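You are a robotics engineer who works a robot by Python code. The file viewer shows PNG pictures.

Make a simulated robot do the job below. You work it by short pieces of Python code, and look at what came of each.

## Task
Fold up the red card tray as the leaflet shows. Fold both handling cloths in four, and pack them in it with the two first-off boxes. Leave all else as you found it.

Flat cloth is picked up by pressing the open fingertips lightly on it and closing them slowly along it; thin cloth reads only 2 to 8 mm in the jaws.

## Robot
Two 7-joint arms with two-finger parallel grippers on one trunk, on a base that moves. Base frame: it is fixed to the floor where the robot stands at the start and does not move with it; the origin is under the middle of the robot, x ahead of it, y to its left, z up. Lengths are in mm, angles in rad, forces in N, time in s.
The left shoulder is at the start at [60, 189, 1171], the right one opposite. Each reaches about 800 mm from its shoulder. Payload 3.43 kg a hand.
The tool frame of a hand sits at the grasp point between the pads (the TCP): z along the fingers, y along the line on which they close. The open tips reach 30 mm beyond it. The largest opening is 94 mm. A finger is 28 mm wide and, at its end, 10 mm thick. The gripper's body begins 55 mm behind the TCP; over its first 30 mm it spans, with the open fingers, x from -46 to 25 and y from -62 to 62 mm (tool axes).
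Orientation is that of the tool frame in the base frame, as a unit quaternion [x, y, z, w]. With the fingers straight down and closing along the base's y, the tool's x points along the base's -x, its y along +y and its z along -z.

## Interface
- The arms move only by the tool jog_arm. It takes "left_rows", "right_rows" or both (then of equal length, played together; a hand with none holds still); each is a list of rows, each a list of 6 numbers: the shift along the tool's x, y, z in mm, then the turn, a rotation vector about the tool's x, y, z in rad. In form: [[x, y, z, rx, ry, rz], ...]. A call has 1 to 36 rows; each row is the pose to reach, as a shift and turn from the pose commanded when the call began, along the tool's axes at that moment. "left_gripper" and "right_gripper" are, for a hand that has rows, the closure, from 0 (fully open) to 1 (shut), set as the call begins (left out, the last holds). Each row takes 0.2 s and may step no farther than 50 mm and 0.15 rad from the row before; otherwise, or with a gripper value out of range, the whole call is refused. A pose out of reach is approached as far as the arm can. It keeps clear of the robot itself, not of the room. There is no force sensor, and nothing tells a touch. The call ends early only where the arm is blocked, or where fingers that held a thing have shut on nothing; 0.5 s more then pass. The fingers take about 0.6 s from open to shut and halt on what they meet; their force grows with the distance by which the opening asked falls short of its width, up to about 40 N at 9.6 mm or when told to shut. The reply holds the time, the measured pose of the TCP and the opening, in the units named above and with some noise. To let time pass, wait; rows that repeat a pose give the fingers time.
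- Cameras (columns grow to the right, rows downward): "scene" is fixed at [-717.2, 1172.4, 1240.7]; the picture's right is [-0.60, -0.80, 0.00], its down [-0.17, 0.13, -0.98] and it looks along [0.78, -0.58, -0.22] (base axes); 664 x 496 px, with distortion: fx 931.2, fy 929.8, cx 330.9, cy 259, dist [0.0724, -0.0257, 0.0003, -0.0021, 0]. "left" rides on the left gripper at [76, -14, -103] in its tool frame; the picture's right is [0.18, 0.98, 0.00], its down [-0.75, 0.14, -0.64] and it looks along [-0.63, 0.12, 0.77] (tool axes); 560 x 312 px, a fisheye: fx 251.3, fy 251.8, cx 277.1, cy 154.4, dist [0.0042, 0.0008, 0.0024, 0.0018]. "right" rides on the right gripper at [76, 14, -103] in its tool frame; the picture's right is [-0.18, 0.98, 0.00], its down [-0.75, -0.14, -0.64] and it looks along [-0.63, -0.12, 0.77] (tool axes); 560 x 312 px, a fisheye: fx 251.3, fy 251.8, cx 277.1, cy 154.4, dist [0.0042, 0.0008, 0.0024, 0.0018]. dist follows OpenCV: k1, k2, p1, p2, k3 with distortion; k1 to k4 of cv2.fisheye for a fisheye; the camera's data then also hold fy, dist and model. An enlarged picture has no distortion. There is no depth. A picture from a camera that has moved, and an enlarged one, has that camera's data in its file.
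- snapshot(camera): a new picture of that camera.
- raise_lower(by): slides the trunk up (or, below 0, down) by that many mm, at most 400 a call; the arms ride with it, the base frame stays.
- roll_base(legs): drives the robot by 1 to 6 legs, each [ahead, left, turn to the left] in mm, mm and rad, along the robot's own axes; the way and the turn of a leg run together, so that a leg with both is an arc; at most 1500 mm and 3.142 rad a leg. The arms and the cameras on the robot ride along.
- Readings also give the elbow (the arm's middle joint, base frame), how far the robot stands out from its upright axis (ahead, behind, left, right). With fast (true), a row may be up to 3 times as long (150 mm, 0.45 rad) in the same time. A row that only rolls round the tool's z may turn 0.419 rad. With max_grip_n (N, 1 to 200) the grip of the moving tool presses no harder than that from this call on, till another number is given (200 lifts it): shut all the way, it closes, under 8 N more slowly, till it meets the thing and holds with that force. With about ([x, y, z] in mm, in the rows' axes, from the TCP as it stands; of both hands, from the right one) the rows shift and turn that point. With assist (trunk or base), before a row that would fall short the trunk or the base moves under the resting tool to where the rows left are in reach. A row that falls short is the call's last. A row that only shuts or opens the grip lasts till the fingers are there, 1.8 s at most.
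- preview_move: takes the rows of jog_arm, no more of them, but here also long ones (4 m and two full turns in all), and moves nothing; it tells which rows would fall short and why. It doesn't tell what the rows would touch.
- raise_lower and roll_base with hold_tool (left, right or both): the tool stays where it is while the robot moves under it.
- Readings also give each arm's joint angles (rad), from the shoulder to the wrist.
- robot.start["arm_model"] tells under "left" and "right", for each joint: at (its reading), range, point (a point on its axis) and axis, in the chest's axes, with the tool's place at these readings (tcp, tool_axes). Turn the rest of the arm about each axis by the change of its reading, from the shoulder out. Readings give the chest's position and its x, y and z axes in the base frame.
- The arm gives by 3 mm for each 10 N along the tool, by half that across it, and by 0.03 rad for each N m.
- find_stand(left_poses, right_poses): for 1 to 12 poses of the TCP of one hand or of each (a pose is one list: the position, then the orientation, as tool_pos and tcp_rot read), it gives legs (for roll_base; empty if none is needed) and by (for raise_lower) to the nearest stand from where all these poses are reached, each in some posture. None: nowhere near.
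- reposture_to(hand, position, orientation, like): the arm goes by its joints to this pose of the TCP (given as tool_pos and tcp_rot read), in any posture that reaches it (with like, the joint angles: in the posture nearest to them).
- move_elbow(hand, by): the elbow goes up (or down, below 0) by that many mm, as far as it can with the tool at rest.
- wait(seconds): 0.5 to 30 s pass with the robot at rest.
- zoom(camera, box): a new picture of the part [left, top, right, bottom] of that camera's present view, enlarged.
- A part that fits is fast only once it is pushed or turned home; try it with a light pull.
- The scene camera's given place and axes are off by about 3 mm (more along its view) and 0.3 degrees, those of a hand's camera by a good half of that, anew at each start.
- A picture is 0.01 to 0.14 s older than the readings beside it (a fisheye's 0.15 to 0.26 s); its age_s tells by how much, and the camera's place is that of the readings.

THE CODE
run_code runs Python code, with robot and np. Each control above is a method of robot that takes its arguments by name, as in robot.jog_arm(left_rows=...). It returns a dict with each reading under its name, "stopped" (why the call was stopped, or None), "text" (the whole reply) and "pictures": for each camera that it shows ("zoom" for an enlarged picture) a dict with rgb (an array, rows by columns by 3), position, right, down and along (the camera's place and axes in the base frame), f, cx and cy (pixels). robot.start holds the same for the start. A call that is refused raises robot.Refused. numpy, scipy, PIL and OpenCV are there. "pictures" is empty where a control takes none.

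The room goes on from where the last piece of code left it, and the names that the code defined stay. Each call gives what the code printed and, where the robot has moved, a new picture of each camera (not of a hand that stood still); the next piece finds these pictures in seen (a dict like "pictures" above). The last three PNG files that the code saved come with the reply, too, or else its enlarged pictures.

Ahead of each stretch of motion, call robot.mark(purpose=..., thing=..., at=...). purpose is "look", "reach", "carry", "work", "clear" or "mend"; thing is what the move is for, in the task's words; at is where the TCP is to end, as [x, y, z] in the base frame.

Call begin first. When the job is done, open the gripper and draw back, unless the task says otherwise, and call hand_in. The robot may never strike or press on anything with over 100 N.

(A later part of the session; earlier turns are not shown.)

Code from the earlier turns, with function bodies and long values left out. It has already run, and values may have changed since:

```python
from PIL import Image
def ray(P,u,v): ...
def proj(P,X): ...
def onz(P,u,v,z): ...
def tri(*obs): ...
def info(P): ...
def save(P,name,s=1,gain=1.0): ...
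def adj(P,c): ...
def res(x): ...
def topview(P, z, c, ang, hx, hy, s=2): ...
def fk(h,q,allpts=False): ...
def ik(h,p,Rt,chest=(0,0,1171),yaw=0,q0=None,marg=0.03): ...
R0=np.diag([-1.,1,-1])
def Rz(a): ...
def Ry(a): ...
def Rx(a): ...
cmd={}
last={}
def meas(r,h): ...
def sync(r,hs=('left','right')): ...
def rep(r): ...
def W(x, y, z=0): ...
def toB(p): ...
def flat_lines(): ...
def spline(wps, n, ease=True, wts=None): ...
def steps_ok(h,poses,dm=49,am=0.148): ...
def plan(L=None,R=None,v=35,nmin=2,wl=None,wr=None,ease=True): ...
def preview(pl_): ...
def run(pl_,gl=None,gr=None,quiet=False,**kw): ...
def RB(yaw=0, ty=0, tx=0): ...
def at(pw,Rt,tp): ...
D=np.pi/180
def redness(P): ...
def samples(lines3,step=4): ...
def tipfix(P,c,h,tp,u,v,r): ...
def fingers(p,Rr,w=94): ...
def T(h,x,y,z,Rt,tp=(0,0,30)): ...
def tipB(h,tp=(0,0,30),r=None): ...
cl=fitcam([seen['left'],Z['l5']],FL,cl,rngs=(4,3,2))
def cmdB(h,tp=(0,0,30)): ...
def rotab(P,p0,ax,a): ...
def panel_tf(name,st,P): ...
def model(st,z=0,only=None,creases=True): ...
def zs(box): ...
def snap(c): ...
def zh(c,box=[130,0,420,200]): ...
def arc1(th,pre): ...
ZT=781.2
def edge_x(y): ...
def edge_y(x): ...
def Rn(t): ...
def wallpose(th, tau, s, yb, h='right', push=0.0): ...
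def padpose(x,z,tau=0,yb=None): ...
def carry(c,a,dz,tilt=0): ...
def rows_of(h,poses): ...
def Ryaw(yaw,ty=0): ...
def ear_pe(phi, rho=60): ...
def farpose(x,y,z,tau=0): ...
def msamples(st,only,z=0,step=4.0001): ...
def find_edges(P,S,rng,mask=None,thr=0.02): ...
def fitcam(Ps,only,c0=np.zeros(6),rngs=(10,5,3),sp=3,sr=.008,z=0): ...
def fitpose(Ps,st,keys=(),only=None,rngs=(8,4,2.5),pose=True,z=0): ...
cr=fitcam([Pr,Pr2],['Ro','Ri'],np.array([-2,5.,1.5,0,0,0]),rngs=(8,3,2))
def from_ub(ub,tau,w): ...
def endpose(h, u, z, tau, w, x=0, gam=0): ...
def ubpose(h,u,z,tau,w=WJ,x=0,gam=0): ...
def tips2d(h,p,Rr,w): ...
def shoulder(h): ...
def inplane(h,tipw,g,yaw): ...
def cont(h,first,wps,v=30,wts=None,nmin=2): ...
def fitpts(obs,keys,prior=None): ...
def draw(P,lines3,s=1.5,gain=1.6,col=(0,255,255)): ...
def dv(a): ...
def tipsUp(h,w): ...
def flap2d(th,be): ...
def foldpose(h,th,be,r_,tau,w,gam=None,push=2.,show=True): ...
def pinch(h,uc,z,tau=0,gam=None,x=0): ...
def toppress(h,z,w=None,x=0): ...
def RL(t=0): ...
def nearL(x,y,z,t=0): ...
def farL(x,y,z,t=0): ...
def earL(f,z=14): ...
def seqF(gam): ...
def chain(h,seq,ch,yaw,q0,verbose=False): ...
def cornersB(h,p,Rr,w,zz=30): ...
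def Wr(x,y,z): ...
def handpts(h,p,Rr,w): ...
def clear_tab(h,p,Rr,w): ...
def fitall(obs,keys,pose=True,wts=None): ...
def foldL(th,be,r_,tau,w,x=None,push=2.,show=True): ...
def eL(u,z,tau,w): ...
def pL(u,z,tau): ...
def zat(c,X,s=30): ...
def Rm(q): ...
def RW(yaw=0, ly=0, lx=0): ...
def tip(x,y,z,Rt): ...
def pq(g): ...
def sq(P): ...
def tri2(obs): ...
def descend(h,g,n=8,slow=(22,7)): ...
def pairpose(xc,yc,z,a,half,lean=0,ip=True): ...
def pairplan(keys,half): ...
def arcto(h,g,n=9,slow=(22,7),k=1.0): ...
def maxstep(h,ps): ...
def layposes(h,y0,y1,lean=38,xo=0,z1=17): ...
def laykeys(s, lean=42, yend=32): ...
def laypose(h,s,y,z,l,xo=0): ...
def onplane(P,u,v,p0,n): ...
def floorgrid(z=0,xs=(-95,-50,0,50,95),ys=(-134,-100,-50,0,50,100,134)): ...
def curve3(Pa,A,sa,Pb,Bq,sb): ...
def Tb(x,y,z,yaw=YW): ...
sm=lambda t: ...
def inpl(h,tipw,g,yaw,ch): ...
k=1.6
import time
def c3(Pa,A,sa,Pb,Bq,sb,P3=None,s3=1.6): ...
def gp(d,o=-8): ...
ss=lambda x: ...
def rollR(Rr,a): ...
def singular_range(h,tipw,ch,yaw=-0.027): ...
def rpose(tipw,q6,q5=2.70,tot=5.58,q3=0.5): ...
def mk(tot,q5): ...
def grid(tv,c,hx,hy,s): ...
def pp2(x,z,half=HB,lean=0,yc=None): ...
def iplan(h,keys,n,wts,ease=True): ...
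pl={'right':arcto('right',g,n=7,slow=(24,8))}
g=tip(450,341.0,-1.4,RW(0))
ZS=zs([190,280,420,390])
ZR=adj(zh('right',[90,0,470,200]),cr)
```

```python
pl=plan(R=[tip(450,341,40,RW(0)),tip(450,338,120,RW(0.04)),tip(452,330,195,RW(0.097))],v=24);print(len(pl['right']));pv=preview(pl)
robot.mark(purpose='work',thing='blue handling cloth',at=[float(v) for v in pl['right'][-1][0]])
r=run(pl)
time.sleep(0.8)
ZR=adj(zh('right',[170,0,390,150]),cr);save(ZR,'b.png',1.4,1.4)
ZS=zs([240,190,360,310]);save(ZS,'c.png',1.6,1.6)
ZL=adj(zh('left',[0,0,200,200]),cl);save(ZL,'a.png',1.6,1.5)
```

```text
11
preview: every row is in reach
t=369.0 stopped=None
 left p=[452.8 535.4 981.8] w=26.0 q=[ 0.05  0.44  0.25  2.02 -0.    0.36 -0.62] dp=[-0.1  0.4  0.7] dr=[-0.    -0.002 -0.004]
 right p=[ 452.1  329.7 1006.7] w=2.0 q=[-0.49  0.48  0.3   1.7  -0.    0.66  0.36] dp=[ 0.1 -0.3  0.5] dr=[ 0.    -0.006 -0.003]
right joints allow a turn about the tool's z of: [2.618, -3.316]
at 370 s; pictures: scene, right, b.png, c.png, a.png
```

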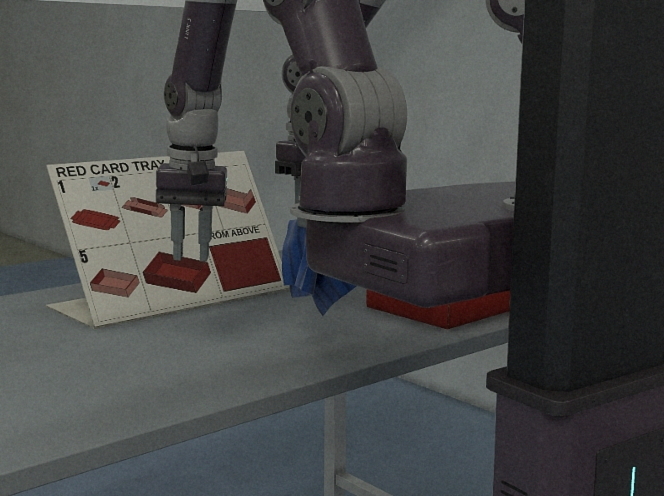

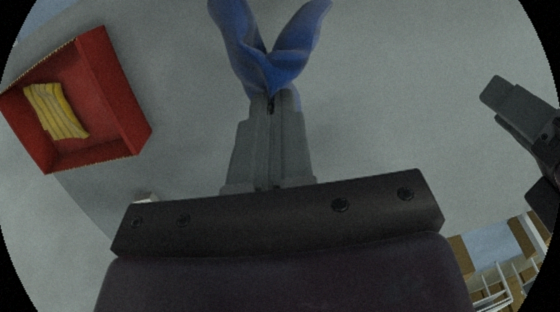

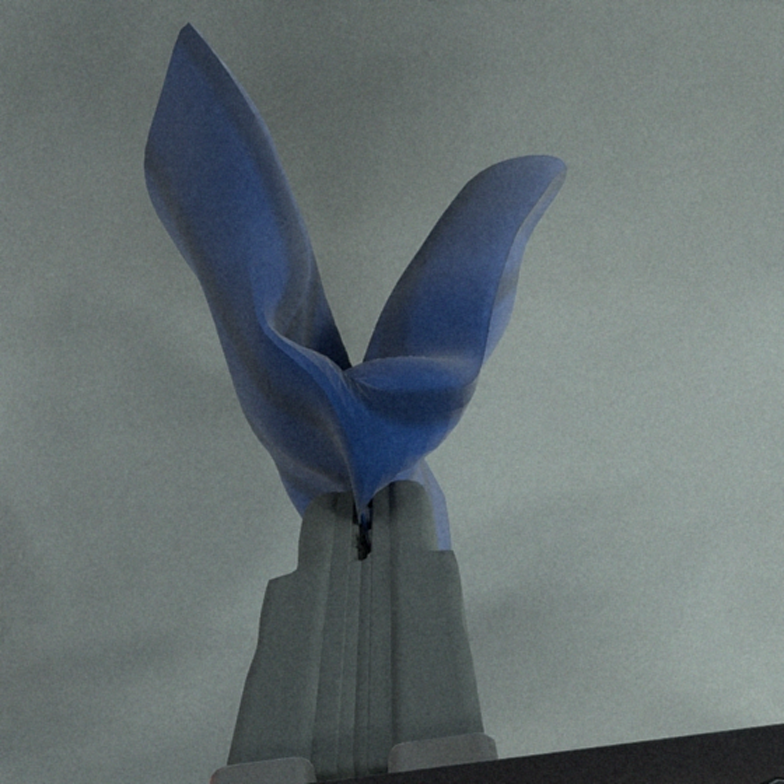

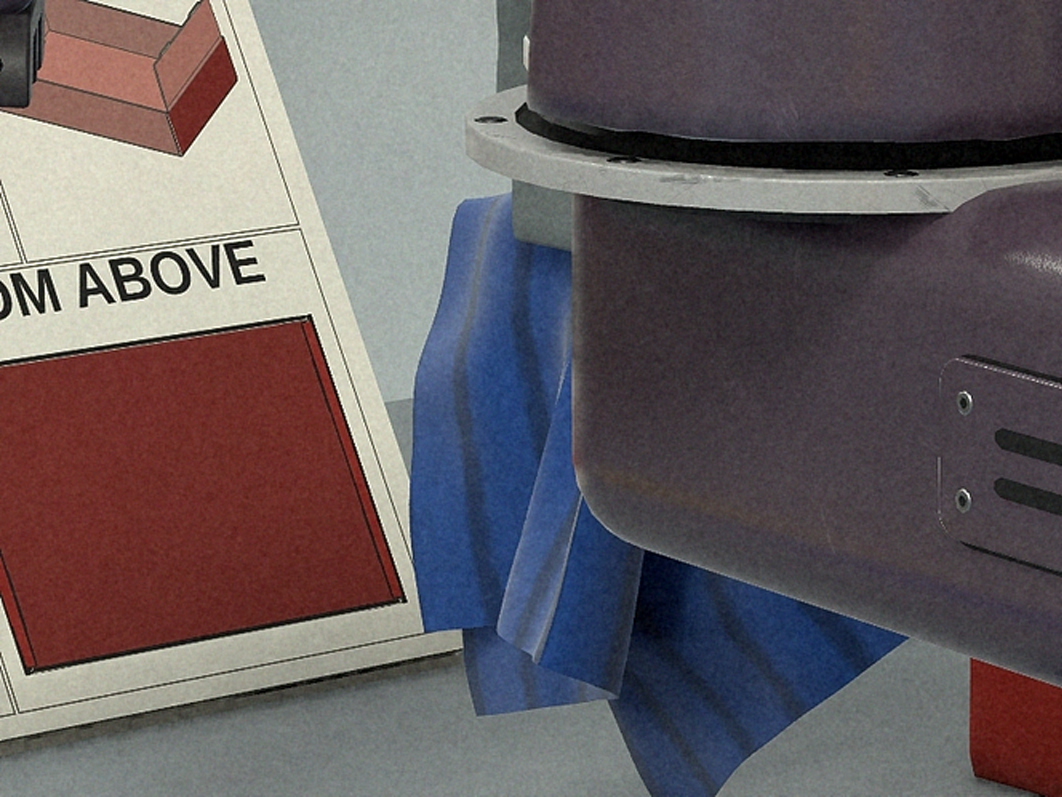

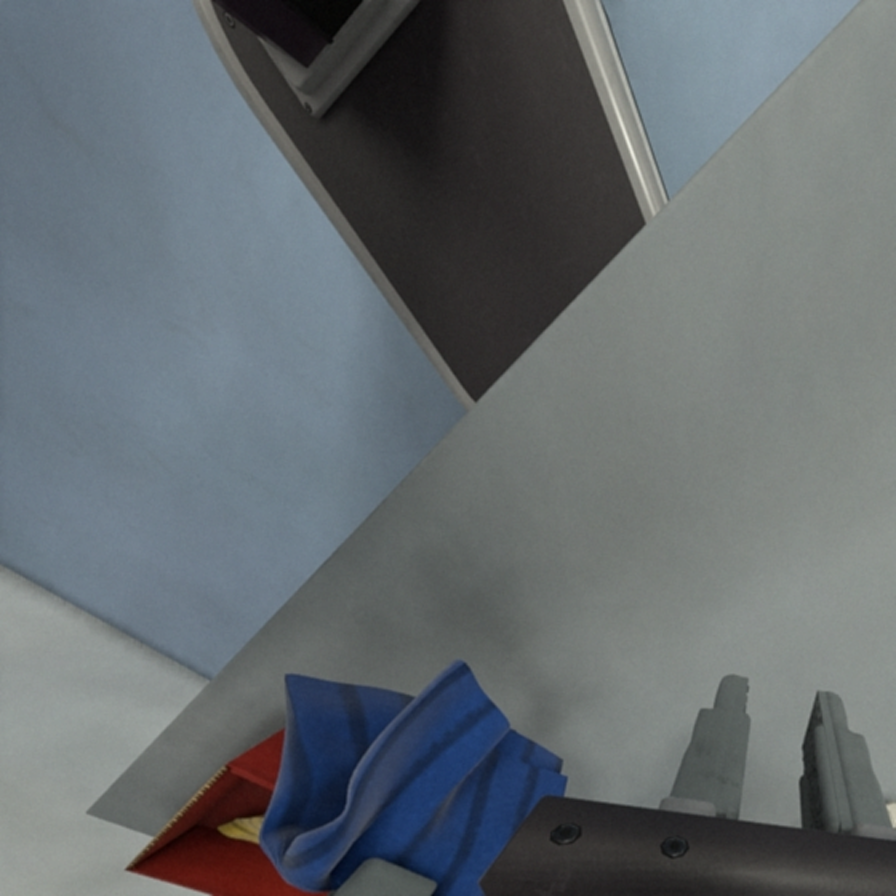

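```python
ZS=zs([255,215,375,325]);save(ZS,'c.png',1.6,1.7)
ZL=adj(zh('left',[55,75,175,190]),cl);save(ZL,'a.png',1.6,1.6)
ZR=adj(zh('right',[190,0,350,130]),cr);save(ZR,'b.png',1.6,1.6)
```

```text
at 370 s; pictures: c.png, a.png, b.png
```

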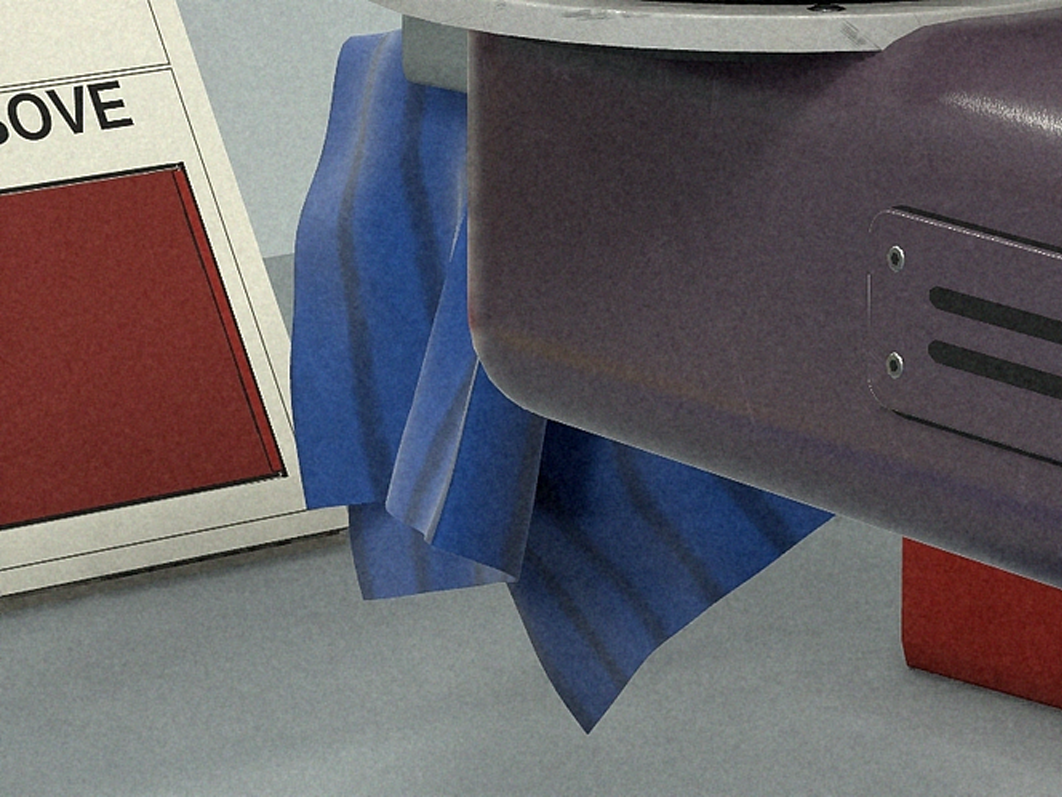

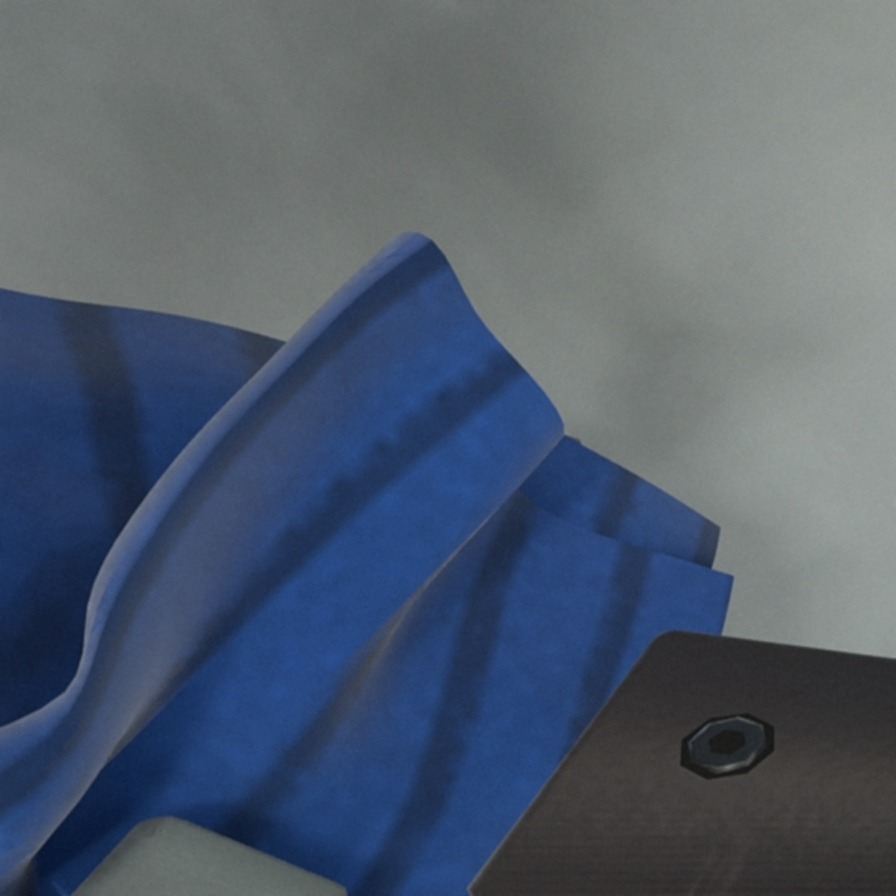

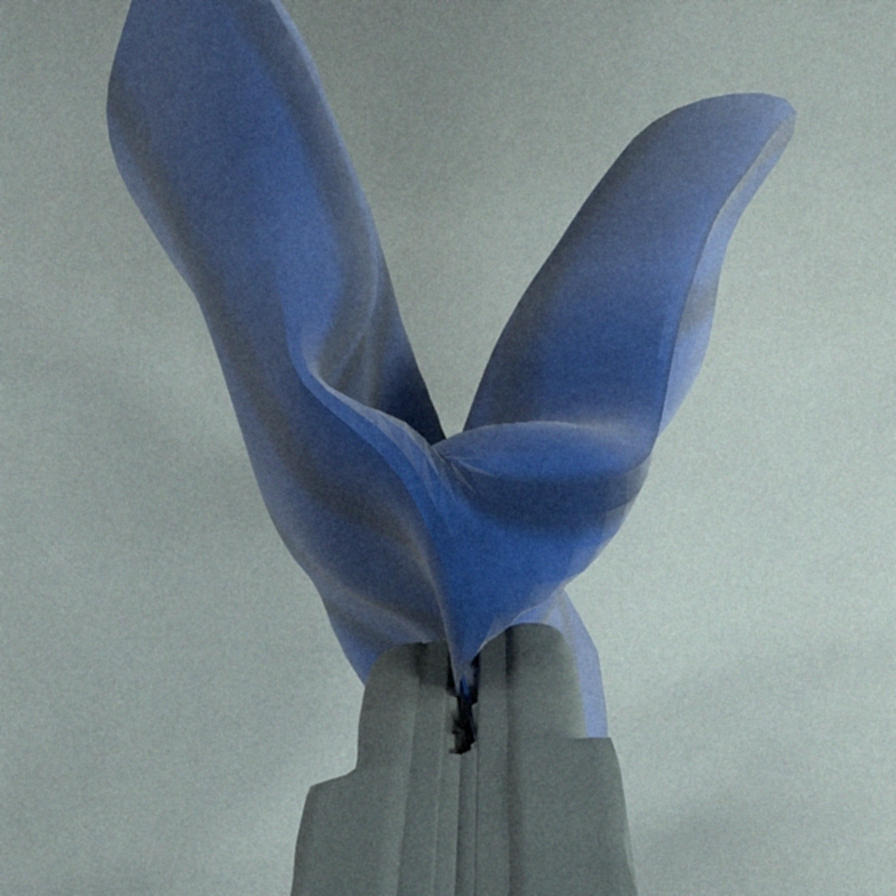

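```python
ZLw=adj(zh('left',[30,60,190,200]),cl);save(ZLw,'a.png',1.6,1.6)
ZRw=adj(zh('right',[170,0,390,150]),cr)
tR=cmd['right'][0]+cmd['right'][1]@[0,0,30]
for n,o in {'L outer far':[(ZS,307/k,508/k),(ZL,733/k,576/k)],'L inner far':[(ZS,365/k,600/k),(ZL,720/k,528/k)],'L near':[(ZS,432/k,541/k),(ZL,425/k,235/k)],'L near2':[(ZR,790/k,110/k),(ZL,425/k,235/k)],'fold':[(ZS,388/k,510/k),(ZL,563/k,430/k)]}.items():
    Xp,e=tri2(o);print(n,(Xp-tR).round(),round(e,1))
o_=ZS['position'];d_=ray(ZS,588/k,735/k);d_=d_[1] if isinstance(d_,tuple) else d_
for y in (-20,-10,0,10):
    Xp=o_+d_*(tR[1]+y-o_[1])/d_[1];print((Xp-tR).round(),(proj(ZLw,Xp)[0]*k).round())
```

```text
L outer far [ 33.  23. -99.] 0.1
L inner far [  30.    9. -122.] 0.1
L near [-62.  56. -82.] 0.3
L near2 [-60.  56. -82.] 1.4
fold [-21.  38. -86.] 0.3
[ -15.  -20. -148.] [607. 432.]
[ -28.  -10. -143.] [587. 402.]
[ -42.    0. -138.] [565. 369.]
[ -55.   10. -133.] [541. 332.]
at 370 s; pictures: a.png
```

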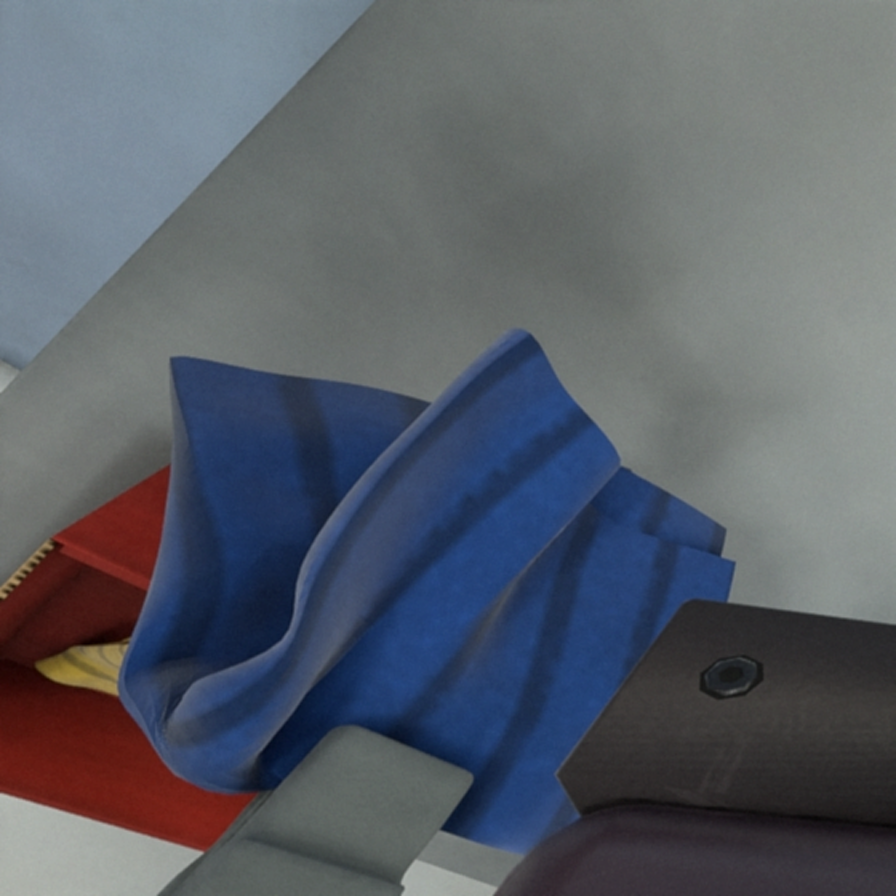

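```python
r=last['r'];chs=np.array(r['chest position']);ql=np.array(r['left_joint angles']);qr=np.array(r['right_joint angles'])
for x,y,z,le in [(605,275,205,3),(620,265,205,5),(630,270,215,7)]:
    p,Rr=inplane('right',np.array([x,y,ZT+z]),le,0.097);q,e=ik('right',p,Rr,chest=chs,yaw=-0.027,q0=qr);print('R',x,y,z,le,q.round(2),round(e,1))
shL=shoulder('left')
for x,y,z,le in [(490,355,140,80),(505,345,140,80),(600,305,122,80),(505,345,150,70),(600,400,300,90),(600,400,300,80)]:
    az=np.arctan2(y-shL[1],x-shL[0]);p,Rr=inplane('left',np.array([x,y,ZT+z]),le,az);q,e=ik('left',p,Rr,chest=chs,yaw=-0.027,q0=ql+[0,0,0.8,0,0,-1.5,0.6])
    P_=fk('left',q,True)[2];print('L',x,y,z,le,q.round(2),round(e,1),'wrist',(Rz(-0.027)@P_[5]+chs-[0,0,ZT]).round())
c3(ZS,[(515,582),(470,562),(440,592)],k,ZR,[(790,110),(750,95),(690,105),(640,140),(570,235),(510,330),(470,430)],k,ZL)-tR
```

```text
R 605 275 205 3 [-0.26  1.02 -0.21  1.35  0.    0.93  0.14] 0.6
R 620 265 205 5 [-0.24  0.91  0.07  1.15  0.    0.93  0.11] 0.0
R 630 270 215 7 [-0.24  0.9   0.08  1.12  0.    0.93  0.12] 0.0
L 490 355 140 80 [-0.39  0.66  1.14  1.64  0.   -1.69  0.  ] 0.0 wrist [278. 449. 181.]
L 505 345 140 80 [-0.4   0.67  1.1   1.61  0.   -1.64  0.  ] 0.0 wrist [294. 440. 181.]
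L 600 305 122 80 [-0.39  0.9   0.84  1.37  0.   -1.36  0.  ] 0.0 wrist [389. 399. 163.]
L 505 345 150 70 [-0.4   0.51  1.03  1.77  0.   -1.39  0.  ] 0.0 wrist [304. 436. 230.]
L 600 400 300 90 [-0.23  0.33  0.91  1.77  0.   -1.43  0.  ] 0.0 wrist [372. 458. 300.]
L 600 400 300 80 [-0.23  0.23  0.82  1.86  0.   -1.17 -0.  ] 0.0 wrist [376. 458. 341.]
(515, 582) [424. 340.  90.] 0.6 [489. 398.]
(470, 562) [391. 375. 107.] 0.0 [409. 248.]
(440, 592) [392. 382. 101.] 0.0 [457. 222.]
at 370 s; pictures: none, as the robot has not moved
```

```python
azp=np.arctan2(340-shL[1],497-shL[0])
kl=[(455,535,170,4,-0.6),(470,470,165,35,-0.4),(485,385,150,66,-0.4),(497,340,140,80,azp)]
kr=[(452,330,195,0,0.097),(540,298,202,2,0.2),(605,272,205,4,0.28),(620,265,205,5,0.3)]
for n in range(10,30):
    pl={'left':iplan('left',kl,n,[1,1,0.8]),'right':iplan('right',kr,n,[1,1,0.8])}
    if all(steps_ok(h,pl[h],40) for h in pl):break
print(n);pv=preview(pl)
if 'every row' in pv['text']:
    robot.mark(purpose='mend',thing='blue handling cloth',at=[float(v) for v in pl['left'][-1][0]])
    r=run(pl,gl=1-56/94)
    time.sleep(1.0)
    ZL=adj(zh('left',[190,10,380,190]),cl);save(ZL,'a.png',1.6,1.6)
    ZR=adj(zh('right',[160,0,380,140]),cr);save(ZR,'b.png',1.6,1.5)
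    ZS=zs([210,180,330,310]);save(ZS,'c.png',1.6,1.7)
```

```text
15
preview: every row is in reach
t=373.4 stopped=None
 left p=[469.8 352.8 926.8] w=56.0 q=[-0.42  0.62  1.17  1.6   0.   -1.64 -0.  ] dp=[-0.5  0.1  0.4] dr=[ 0.004 -0.003  0.001]
 right p=[ 617.6  263.6 1015.9] w=2.0 q=[-0.24  0.94 -0.02  1.21  0.    0.92 -0.09] dp=[ 0.2 -0.9 -0.2] dr=[ 0.003 -0.    -0.002]
left joints allow a turn about the tool's z of: [2.967, -2.967] right joints allow a turn about the tool's z of: [2.967, -2.793]
at 374 s; pictures: scene, right, left, a.png, b.png, c.png
```

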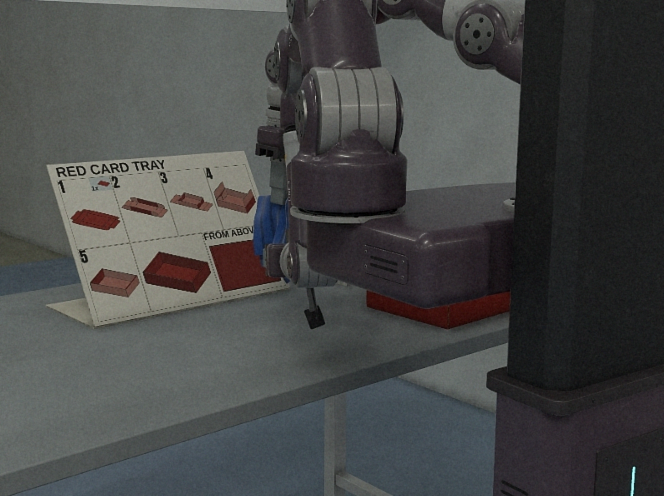

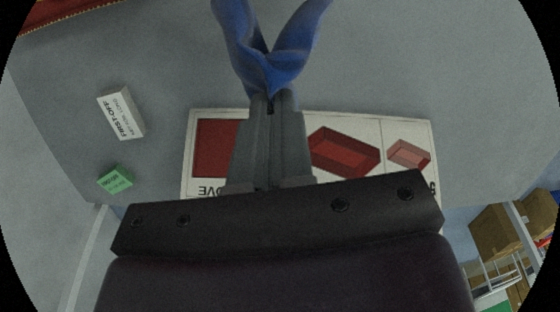

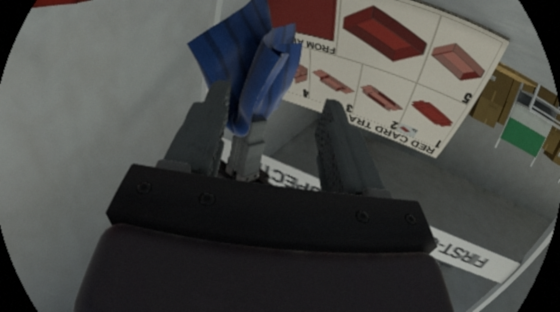

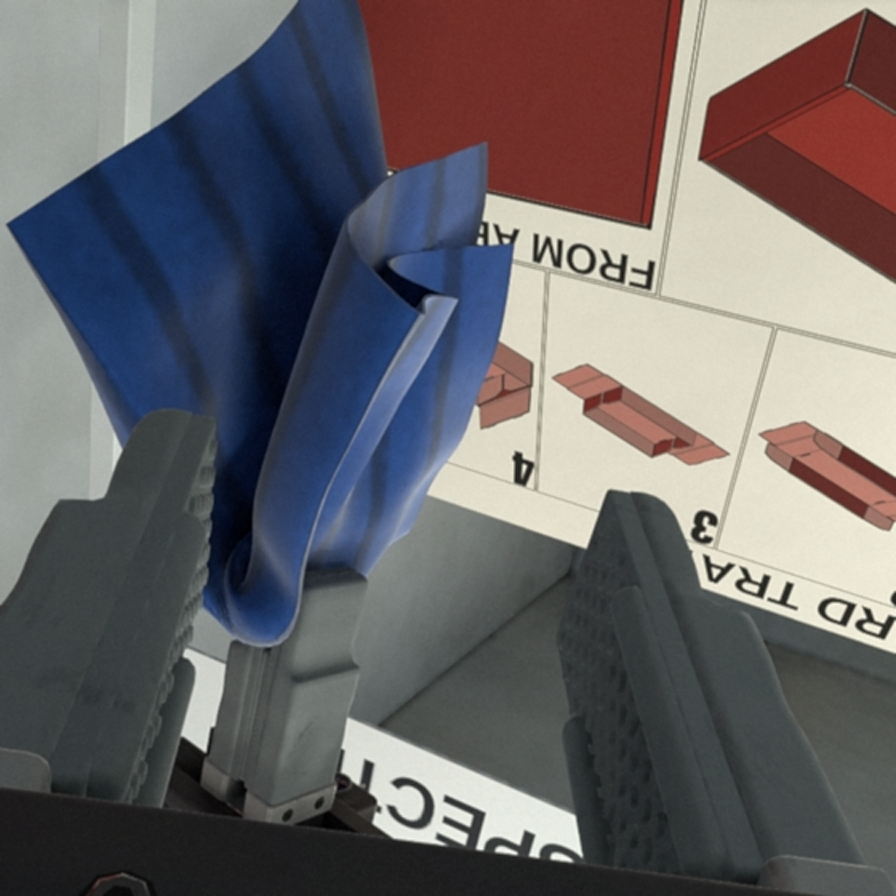

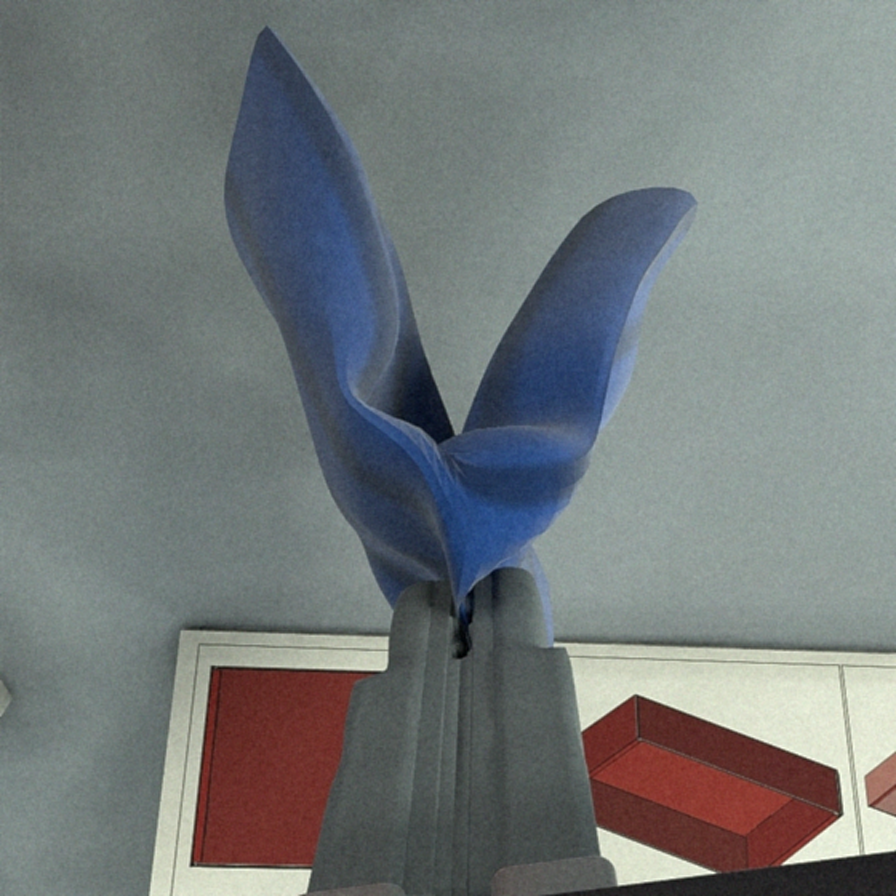

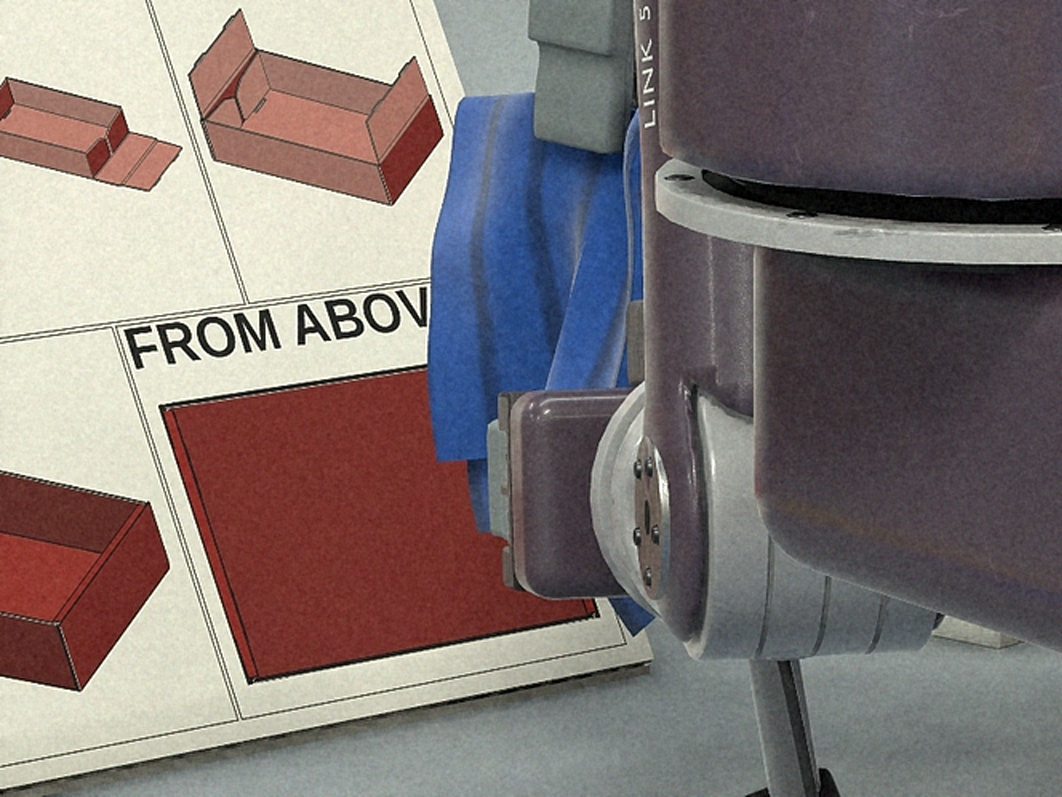

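```python
pR,RR=meas(last['r'],'right');tR=pR+RR@[0,0,30];dR=RR@RW(0.097).T
pL,RL=meas(last['r'],'left');tL=pL+RL@[0,0,30]
for n,v in {'near':(-61,56,-82),'kink':(-21,38,-86),'inner bulge':(-28,10,-105),'outer far':(33,23,-99),'inner far':(30,9,-122)}.items():
    Xp=tR+dR@np.array(v,float);print(n,(Xp-[0,0,ZT]).round(),'ZL',(proj(ZL,Xp)[0]*k).round(),'ZR',(proj(ZR,Xp)[0]*k).round(),'tool',(RL.T@(Xp-tL)).round())
for n,o in {'near':[(ZL,422/k,305/k),(ZR,690/k,198/k)],'Rnear':[(ZL,7/k,224/k),(ZR,266/k,27/k)],'outer far':[(ZL,512/k,245/k),(ZS,438/k,460/k)]}.items():
    Xp,e=tri2(o);print(n,(Xp-[0,0,ZT]).round(),round(e,1),'tool',(RL.T@(Xp-tL)).round())
print('fold edge');E=c3(ZL,[(400,350),(370,410),(330,490),(305,560),(298,620)],k,ZR,[(695,203),(660,250),(630,310),(610,370),(600,420),(590,450)],k)
print([(RL.T@(x-tL)).round().tolist() for x in E])
print('inner side');E2=c3(ZL,[(390,290),(360,255),(348,222)],k,ZR,[(690,198),(650,188),(610,200),(570,235),(530,295),(490,370),(463,430)],k)
print([(RL.T@(x-tL)).round().tolist() for x in E2])
```

```text
near [557. 309. 118.] ZL [394. 309.] ZR [688. 192.] tool [10. -3. 71.]
kink [599. 299. 117.] ZL [430. 286.] ZR [602. 395.] tool [  4.   7. 113.]
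inner bulge [600. 271.  98.] ZL [336. 169.] ZR [487. 358.] tool [ 21. -19. 129.]
outer far [656. 295. 109.] ZL [498. 243.] ZR [547. 578.] tool [  3.  28. 167.]
inner far [658. 282.  86.] ZL [472. 140.] ZR [499. 542.] tool [ 24.  16. 178.]
near [558. 312. 116.] 1.9 tool [13.  1. 71.]
Rnear [542. 223. 119.] 2.3 tool [  5. -87.  93.]
outer far [654. 300. 109.] 0.3 tool [  4.  31. 162.]
fold edge
(400, 350) [592. 297. 132.] 0.0 
(370, 410) [587. 294. 146.] 0.0 
(330, 490) [578. 291. 165.] 0.0 
(305, 560) [578. 287. 185.] 0.0 
(298, 620) [581. 284. 203.] 1.6 
[[-10.0, 2.0, 105.0], [-23.0, -3.0, 99.0], [-41.0, -10.0, 89.0], [-61.0, -13.0, 87.0], [-79.0, -14.0, 87.0]]
inner side
(390, 290) [558. 307. 115.] 0.0 
(360, 255) [559. 299. 110.] 0.0 
(348, 222) [562. 293. 105.] 0.0 
[[13.0, -4.0, 73.0], [17.0, -11.0, 78.0], [21.0, -14.0, 85.0]]
at 374 s; pictures: none, as the robot has not moved
```

```python
Rc_=cmd['left'][1];t0=cmd['left'][0]+Rc_@[0,0,30]
def lt(x,y,z): return at(t0+Rc_@np.array([x,y,z],float),Rc_,[0,0,30])
seq=[lt(-2,-2,14),lt(-4,-5,36),lt(-6,-6,60),lt(-6,-6,84),lt(-6,-6,105),lt(-6,-6,122),lt(-6,-6,134)]
pv=preview({'left':seq})
robot.mark(purpose='reach',thing='blue handling cloth',at=[float(v) for v in seq[-1][0]])
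r=run({'left':seq})
ZL=adj(zh('left',[190,10,380,190]),cl);save(ZL,'a.png',1.6,1.7)
ZR=adj(zh('right',[160,0,380,140]),cr);save(ZR,'b.png',1.6,1.5)
ZS=zs([210,180,330,310]);save(ZS,'c.png',1.6,1.7)
```

```text
preview: every row is in reach
t=375.3 stopped=None
 left p=[587.9 290.1 908.4] w=56.0 q=[-0.43  0.87  0.9   1.23  0.02 -1.26 -0.01] dp=[-0.  -0.2 -0.6] dr=[ 0.004 -0.003  0.004]
 right p=[ 617.7  264.  1015.9] w=2.0 q=[-0.24  0.94 -0.02  1.21  0.    0.92 -0.09] dp=[ 0.3 -0.5 -0.2] dr=[ 0.003 -0.    -0.002]
left joints allow a turn about the tool's z of: [2.967, -2.967]
at 376 s; pictures: scene, left, a.png, b.png, c.png
```

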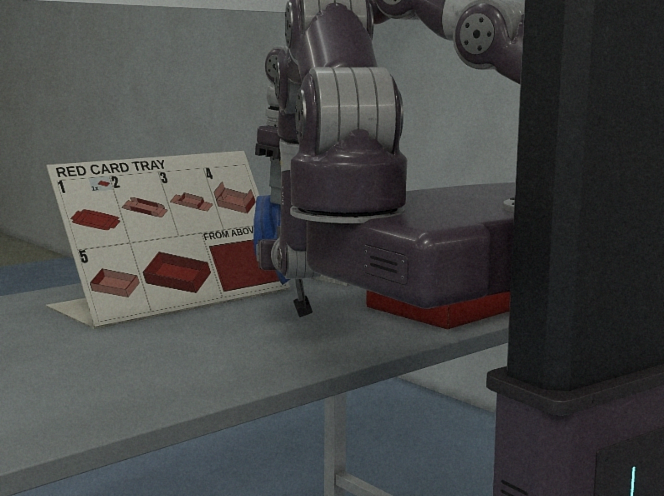

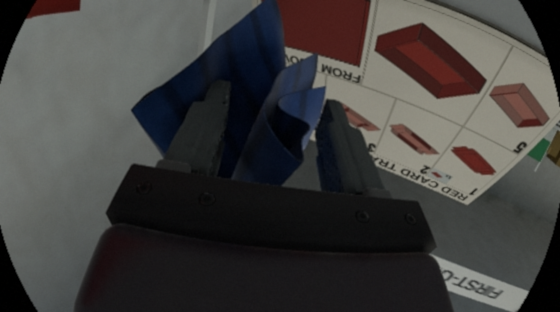

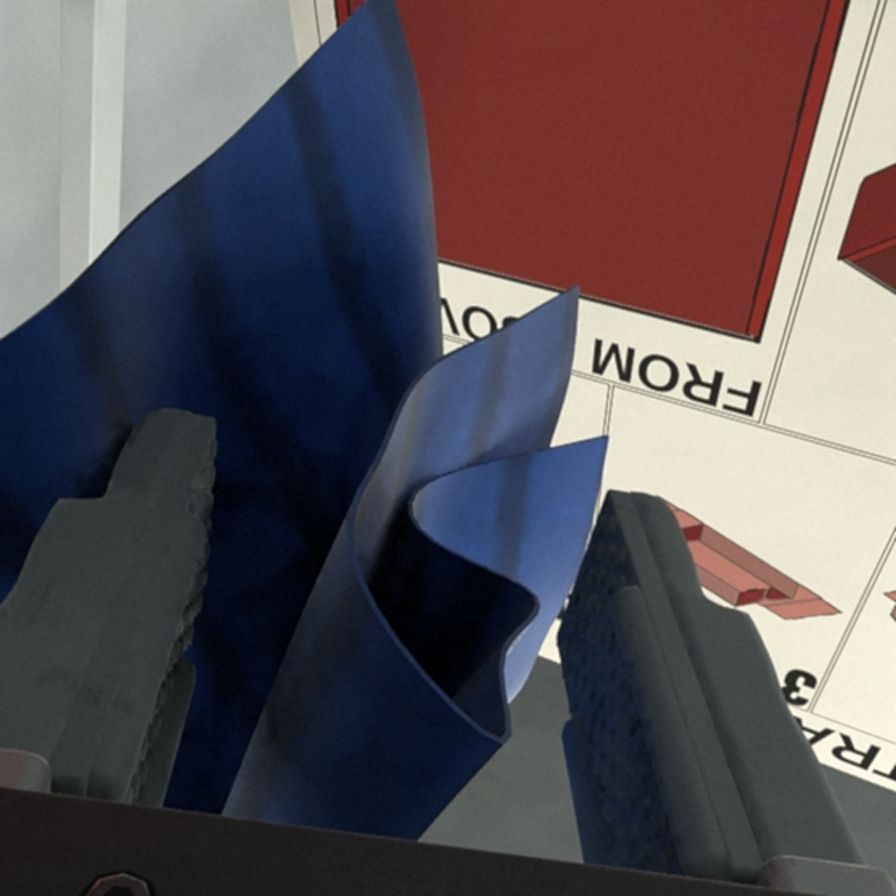

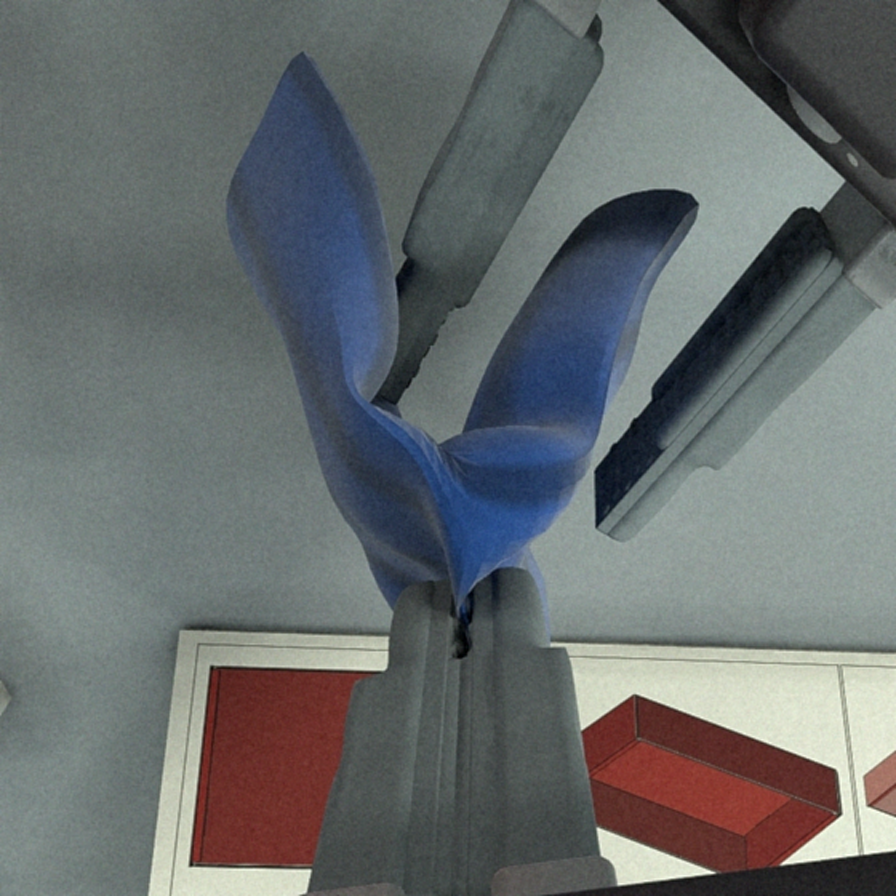

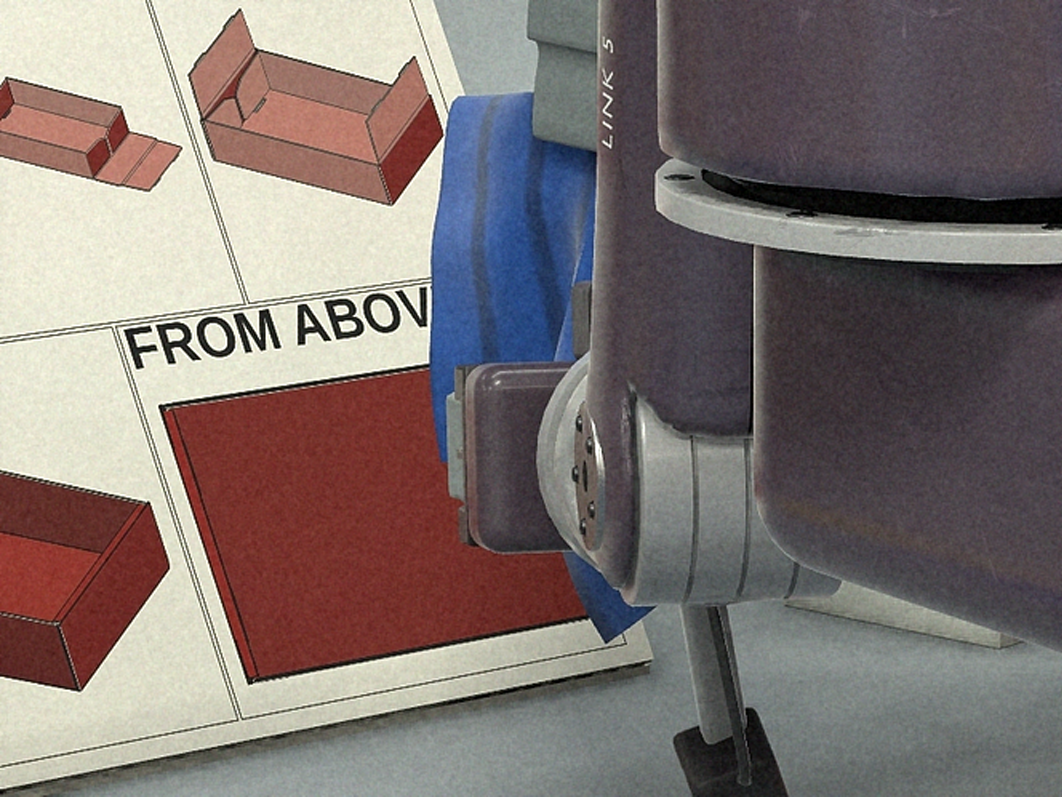

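```python
r=run({'left':[cmd['left']]*6},gl=1,max_grip_n=15)
ZL=adj(zh('left',[200,20,360,170]),cl);save(ZL,'a.png',1.6,1.8)
ZR=adj(zh('right',[160,0,380,140]),cr);save(ZR,'b.png',1.6,1.5)
```

```text
t=380.1 stopped=None
 left p=[588.2 289.9 908.3] w=6.8 q=[-0.43  0.88  0.9   1.23  0.02 -1.26 -0.  ] dp=[ 0.3 -0.4 -0.7] dr=[-0.003 -0.001  0.003]
 right p=[ 617.6  264.1 1016. ] w=2.0 q=[-0.24  0.94 -0.02  1.21  0.    0.92 -0.09] dp=[ 0.2 -0.4 -0.1] dr=[ 0.003 -0.    -0.002]
left joints allow a turn about the tool's z of: [2.967, -2.967]
at 380 s; pictures: scene, left, a.png, b.png
```

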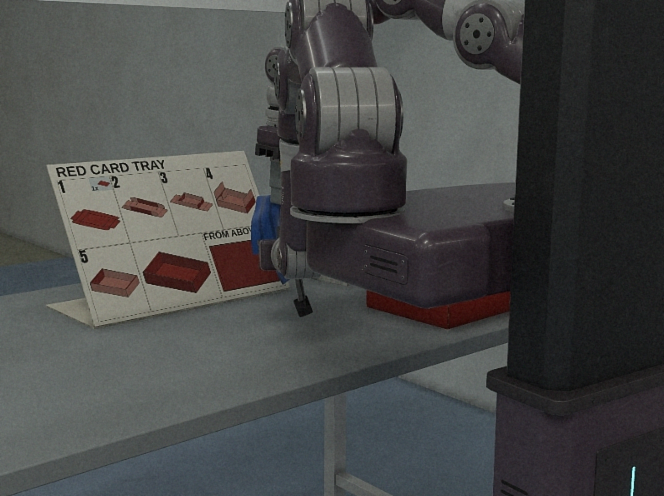

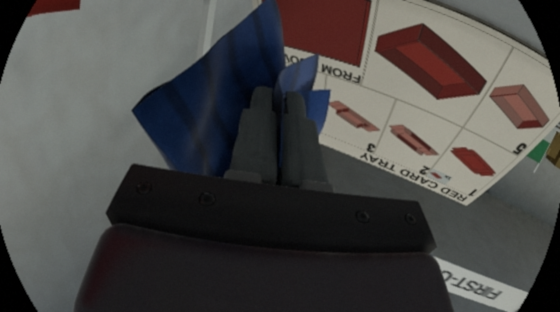

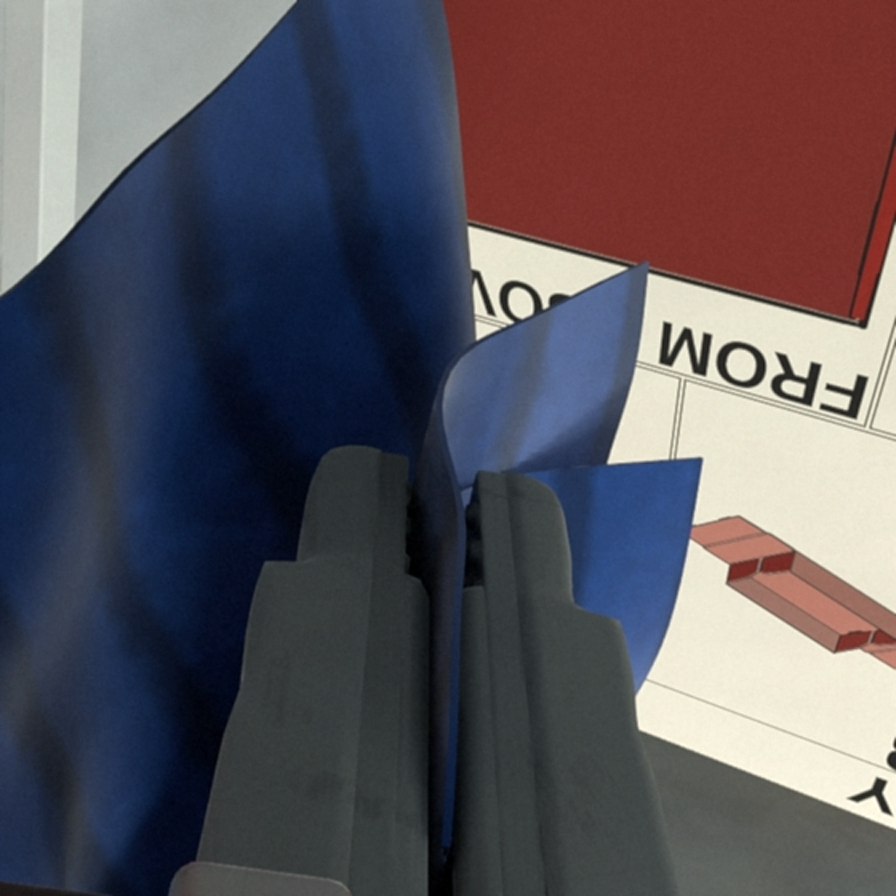

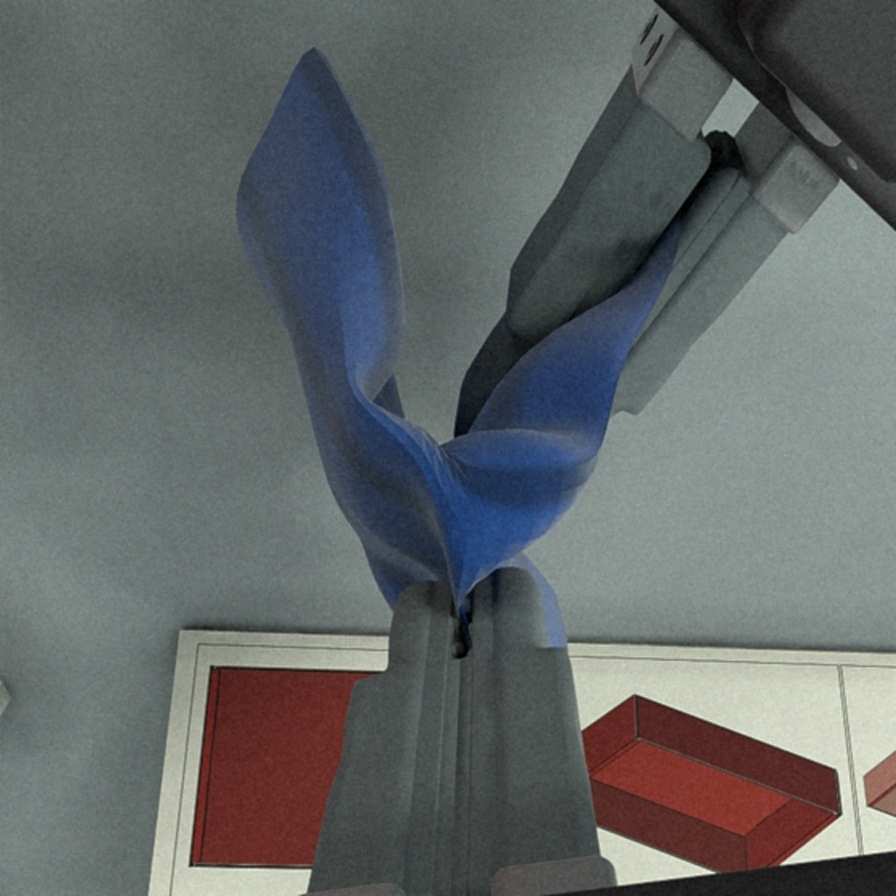

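```python
tR=cmd['right'][0]+cmd['right'][1]@[0,0,30];tL=cmd['left'][0]+cmd['left'][1]@[0,0,30]
def lroll(tw,le,th):
    sh=shoulder('left');az=np.arctan2(tw[1]-sh[1],tw[0]-sh[0]);return at(tw,Rz(az)@Ry(-le*D)@R0@Rz(th),[0,0,30])
e_=np.array([0.40,0.917,0]);v0=tL-tR;a0=np.arctan2(v0@e_,-v0[2]);res0=v0-84*np.array([np.sin(a0)*e_[0],np.sin(a0)*e_[1],-np.cos(a0)])
S1=[]
for th in [0.07,0.19,0.33,0.47,0.61,0.75,0.89,1.03,1.17,1.31,1.43]:
    a=a0+th*0.92;S1.append(lroll(tR+res0+(84-2*th)*(np.sin(a)*e_-np.cos(a)*np.array([0,0,1.])),80,th))
t1=S1[-1][0]+S1[-1][1]@[0,0,30];t2=np.array([615,385,ZT+300.])
S2=[]
for u in np.arange(1,14)/13:
    w=0.4*u+0.6*(3*u*u-2*u**3);S2.append(lroll(t1+(t2-t1)*w,80-18*w,1.43+(2.93-1.43)*u))
R2=[cmd['right']]*2+iplan('right',[(620,265,205,5,0.3),(612,250,232,8,0.28),(560,170,225,3,0.15)],11,[1,2.5])
print(steps_ok('left',S1,40));pv=preview({'left':S1+S2,'right':[cmd['right']]*len(S1)+R2})
print([(p+Rr@[0,0,30]-[0,0,ZT]).round().tolist() for p,Rr in (S1+S2)[::2]])
if 'every row' in pv['text']:
    robot.mark(purpose='mend',thing='blue handling cloth',at=[float(v) for v in S2[-1][0]])
    r=run({'left':S1},quiet=True)
    save(zh('right',[160,0,440,160]),'b.png',1.4,1.5)
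    print(r['left_gripper_width'],r['right_gripper_width'],r['stopped'])
    if not r['stopped'] and r['left_gripper_width']>1.5:
        print(steps_ok('left',S2,45),steps_ok('right',R2,45))
        r=run({'left':S2,'right':R2},gr=1-34/94)
        time.sleep(1.2)
        ZL=adj(zh('left',[170,0,390,150]),cl);save(ZL,'a.png',1.4,1.5)
        ZS=zs([150,120,330,320]);save(ZS,'c.png',1.6,1.7)
```

```text
True
preview: every row is in reach
[[617.0, 283.0, 124.0], [624.0, 300.0, 130.0], [631.0, 316.0, 141.0], [637.0, 329.0, 157.0], [641.0, 338.0, 176.0], [643.0, 343.0, 195.0], [640.0, 347.0, 205.0], [636.0, 354.0, 222.0], [630.0, 362.0, 242.0], [625.0, 370.0, 263.0], [620.0, 378.0, 282.0], [616.0, 383.0, 296.0]]
6.4 2.0 None
True True
t=386.4 stopped=None
 left p=[ 590.   392.1 1095. ] w=6.4 q=[-0.24  0.13  0.72  1.77  0.   -0.56 -2.94] dp=[ 0.5  0.  -0.3] dr=[ 0.003 -0.002 -0.002]
 right p=[ 558.6  170.5 1036.6] w=34.0 q=[-0.07  0.67  0.07  1.53  0.    0.82 -0.11] dp=[0.2 0.6 0.4] dr=[-0.     0.     0.004]
left joints allow a turn about the tool's z of: [0.0, -5.934] right joints allow a turn about the tool's z of: [3.142, -2.793]
at 387 s; pictures: scene, right, left, b.png, a.png, c.png
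```

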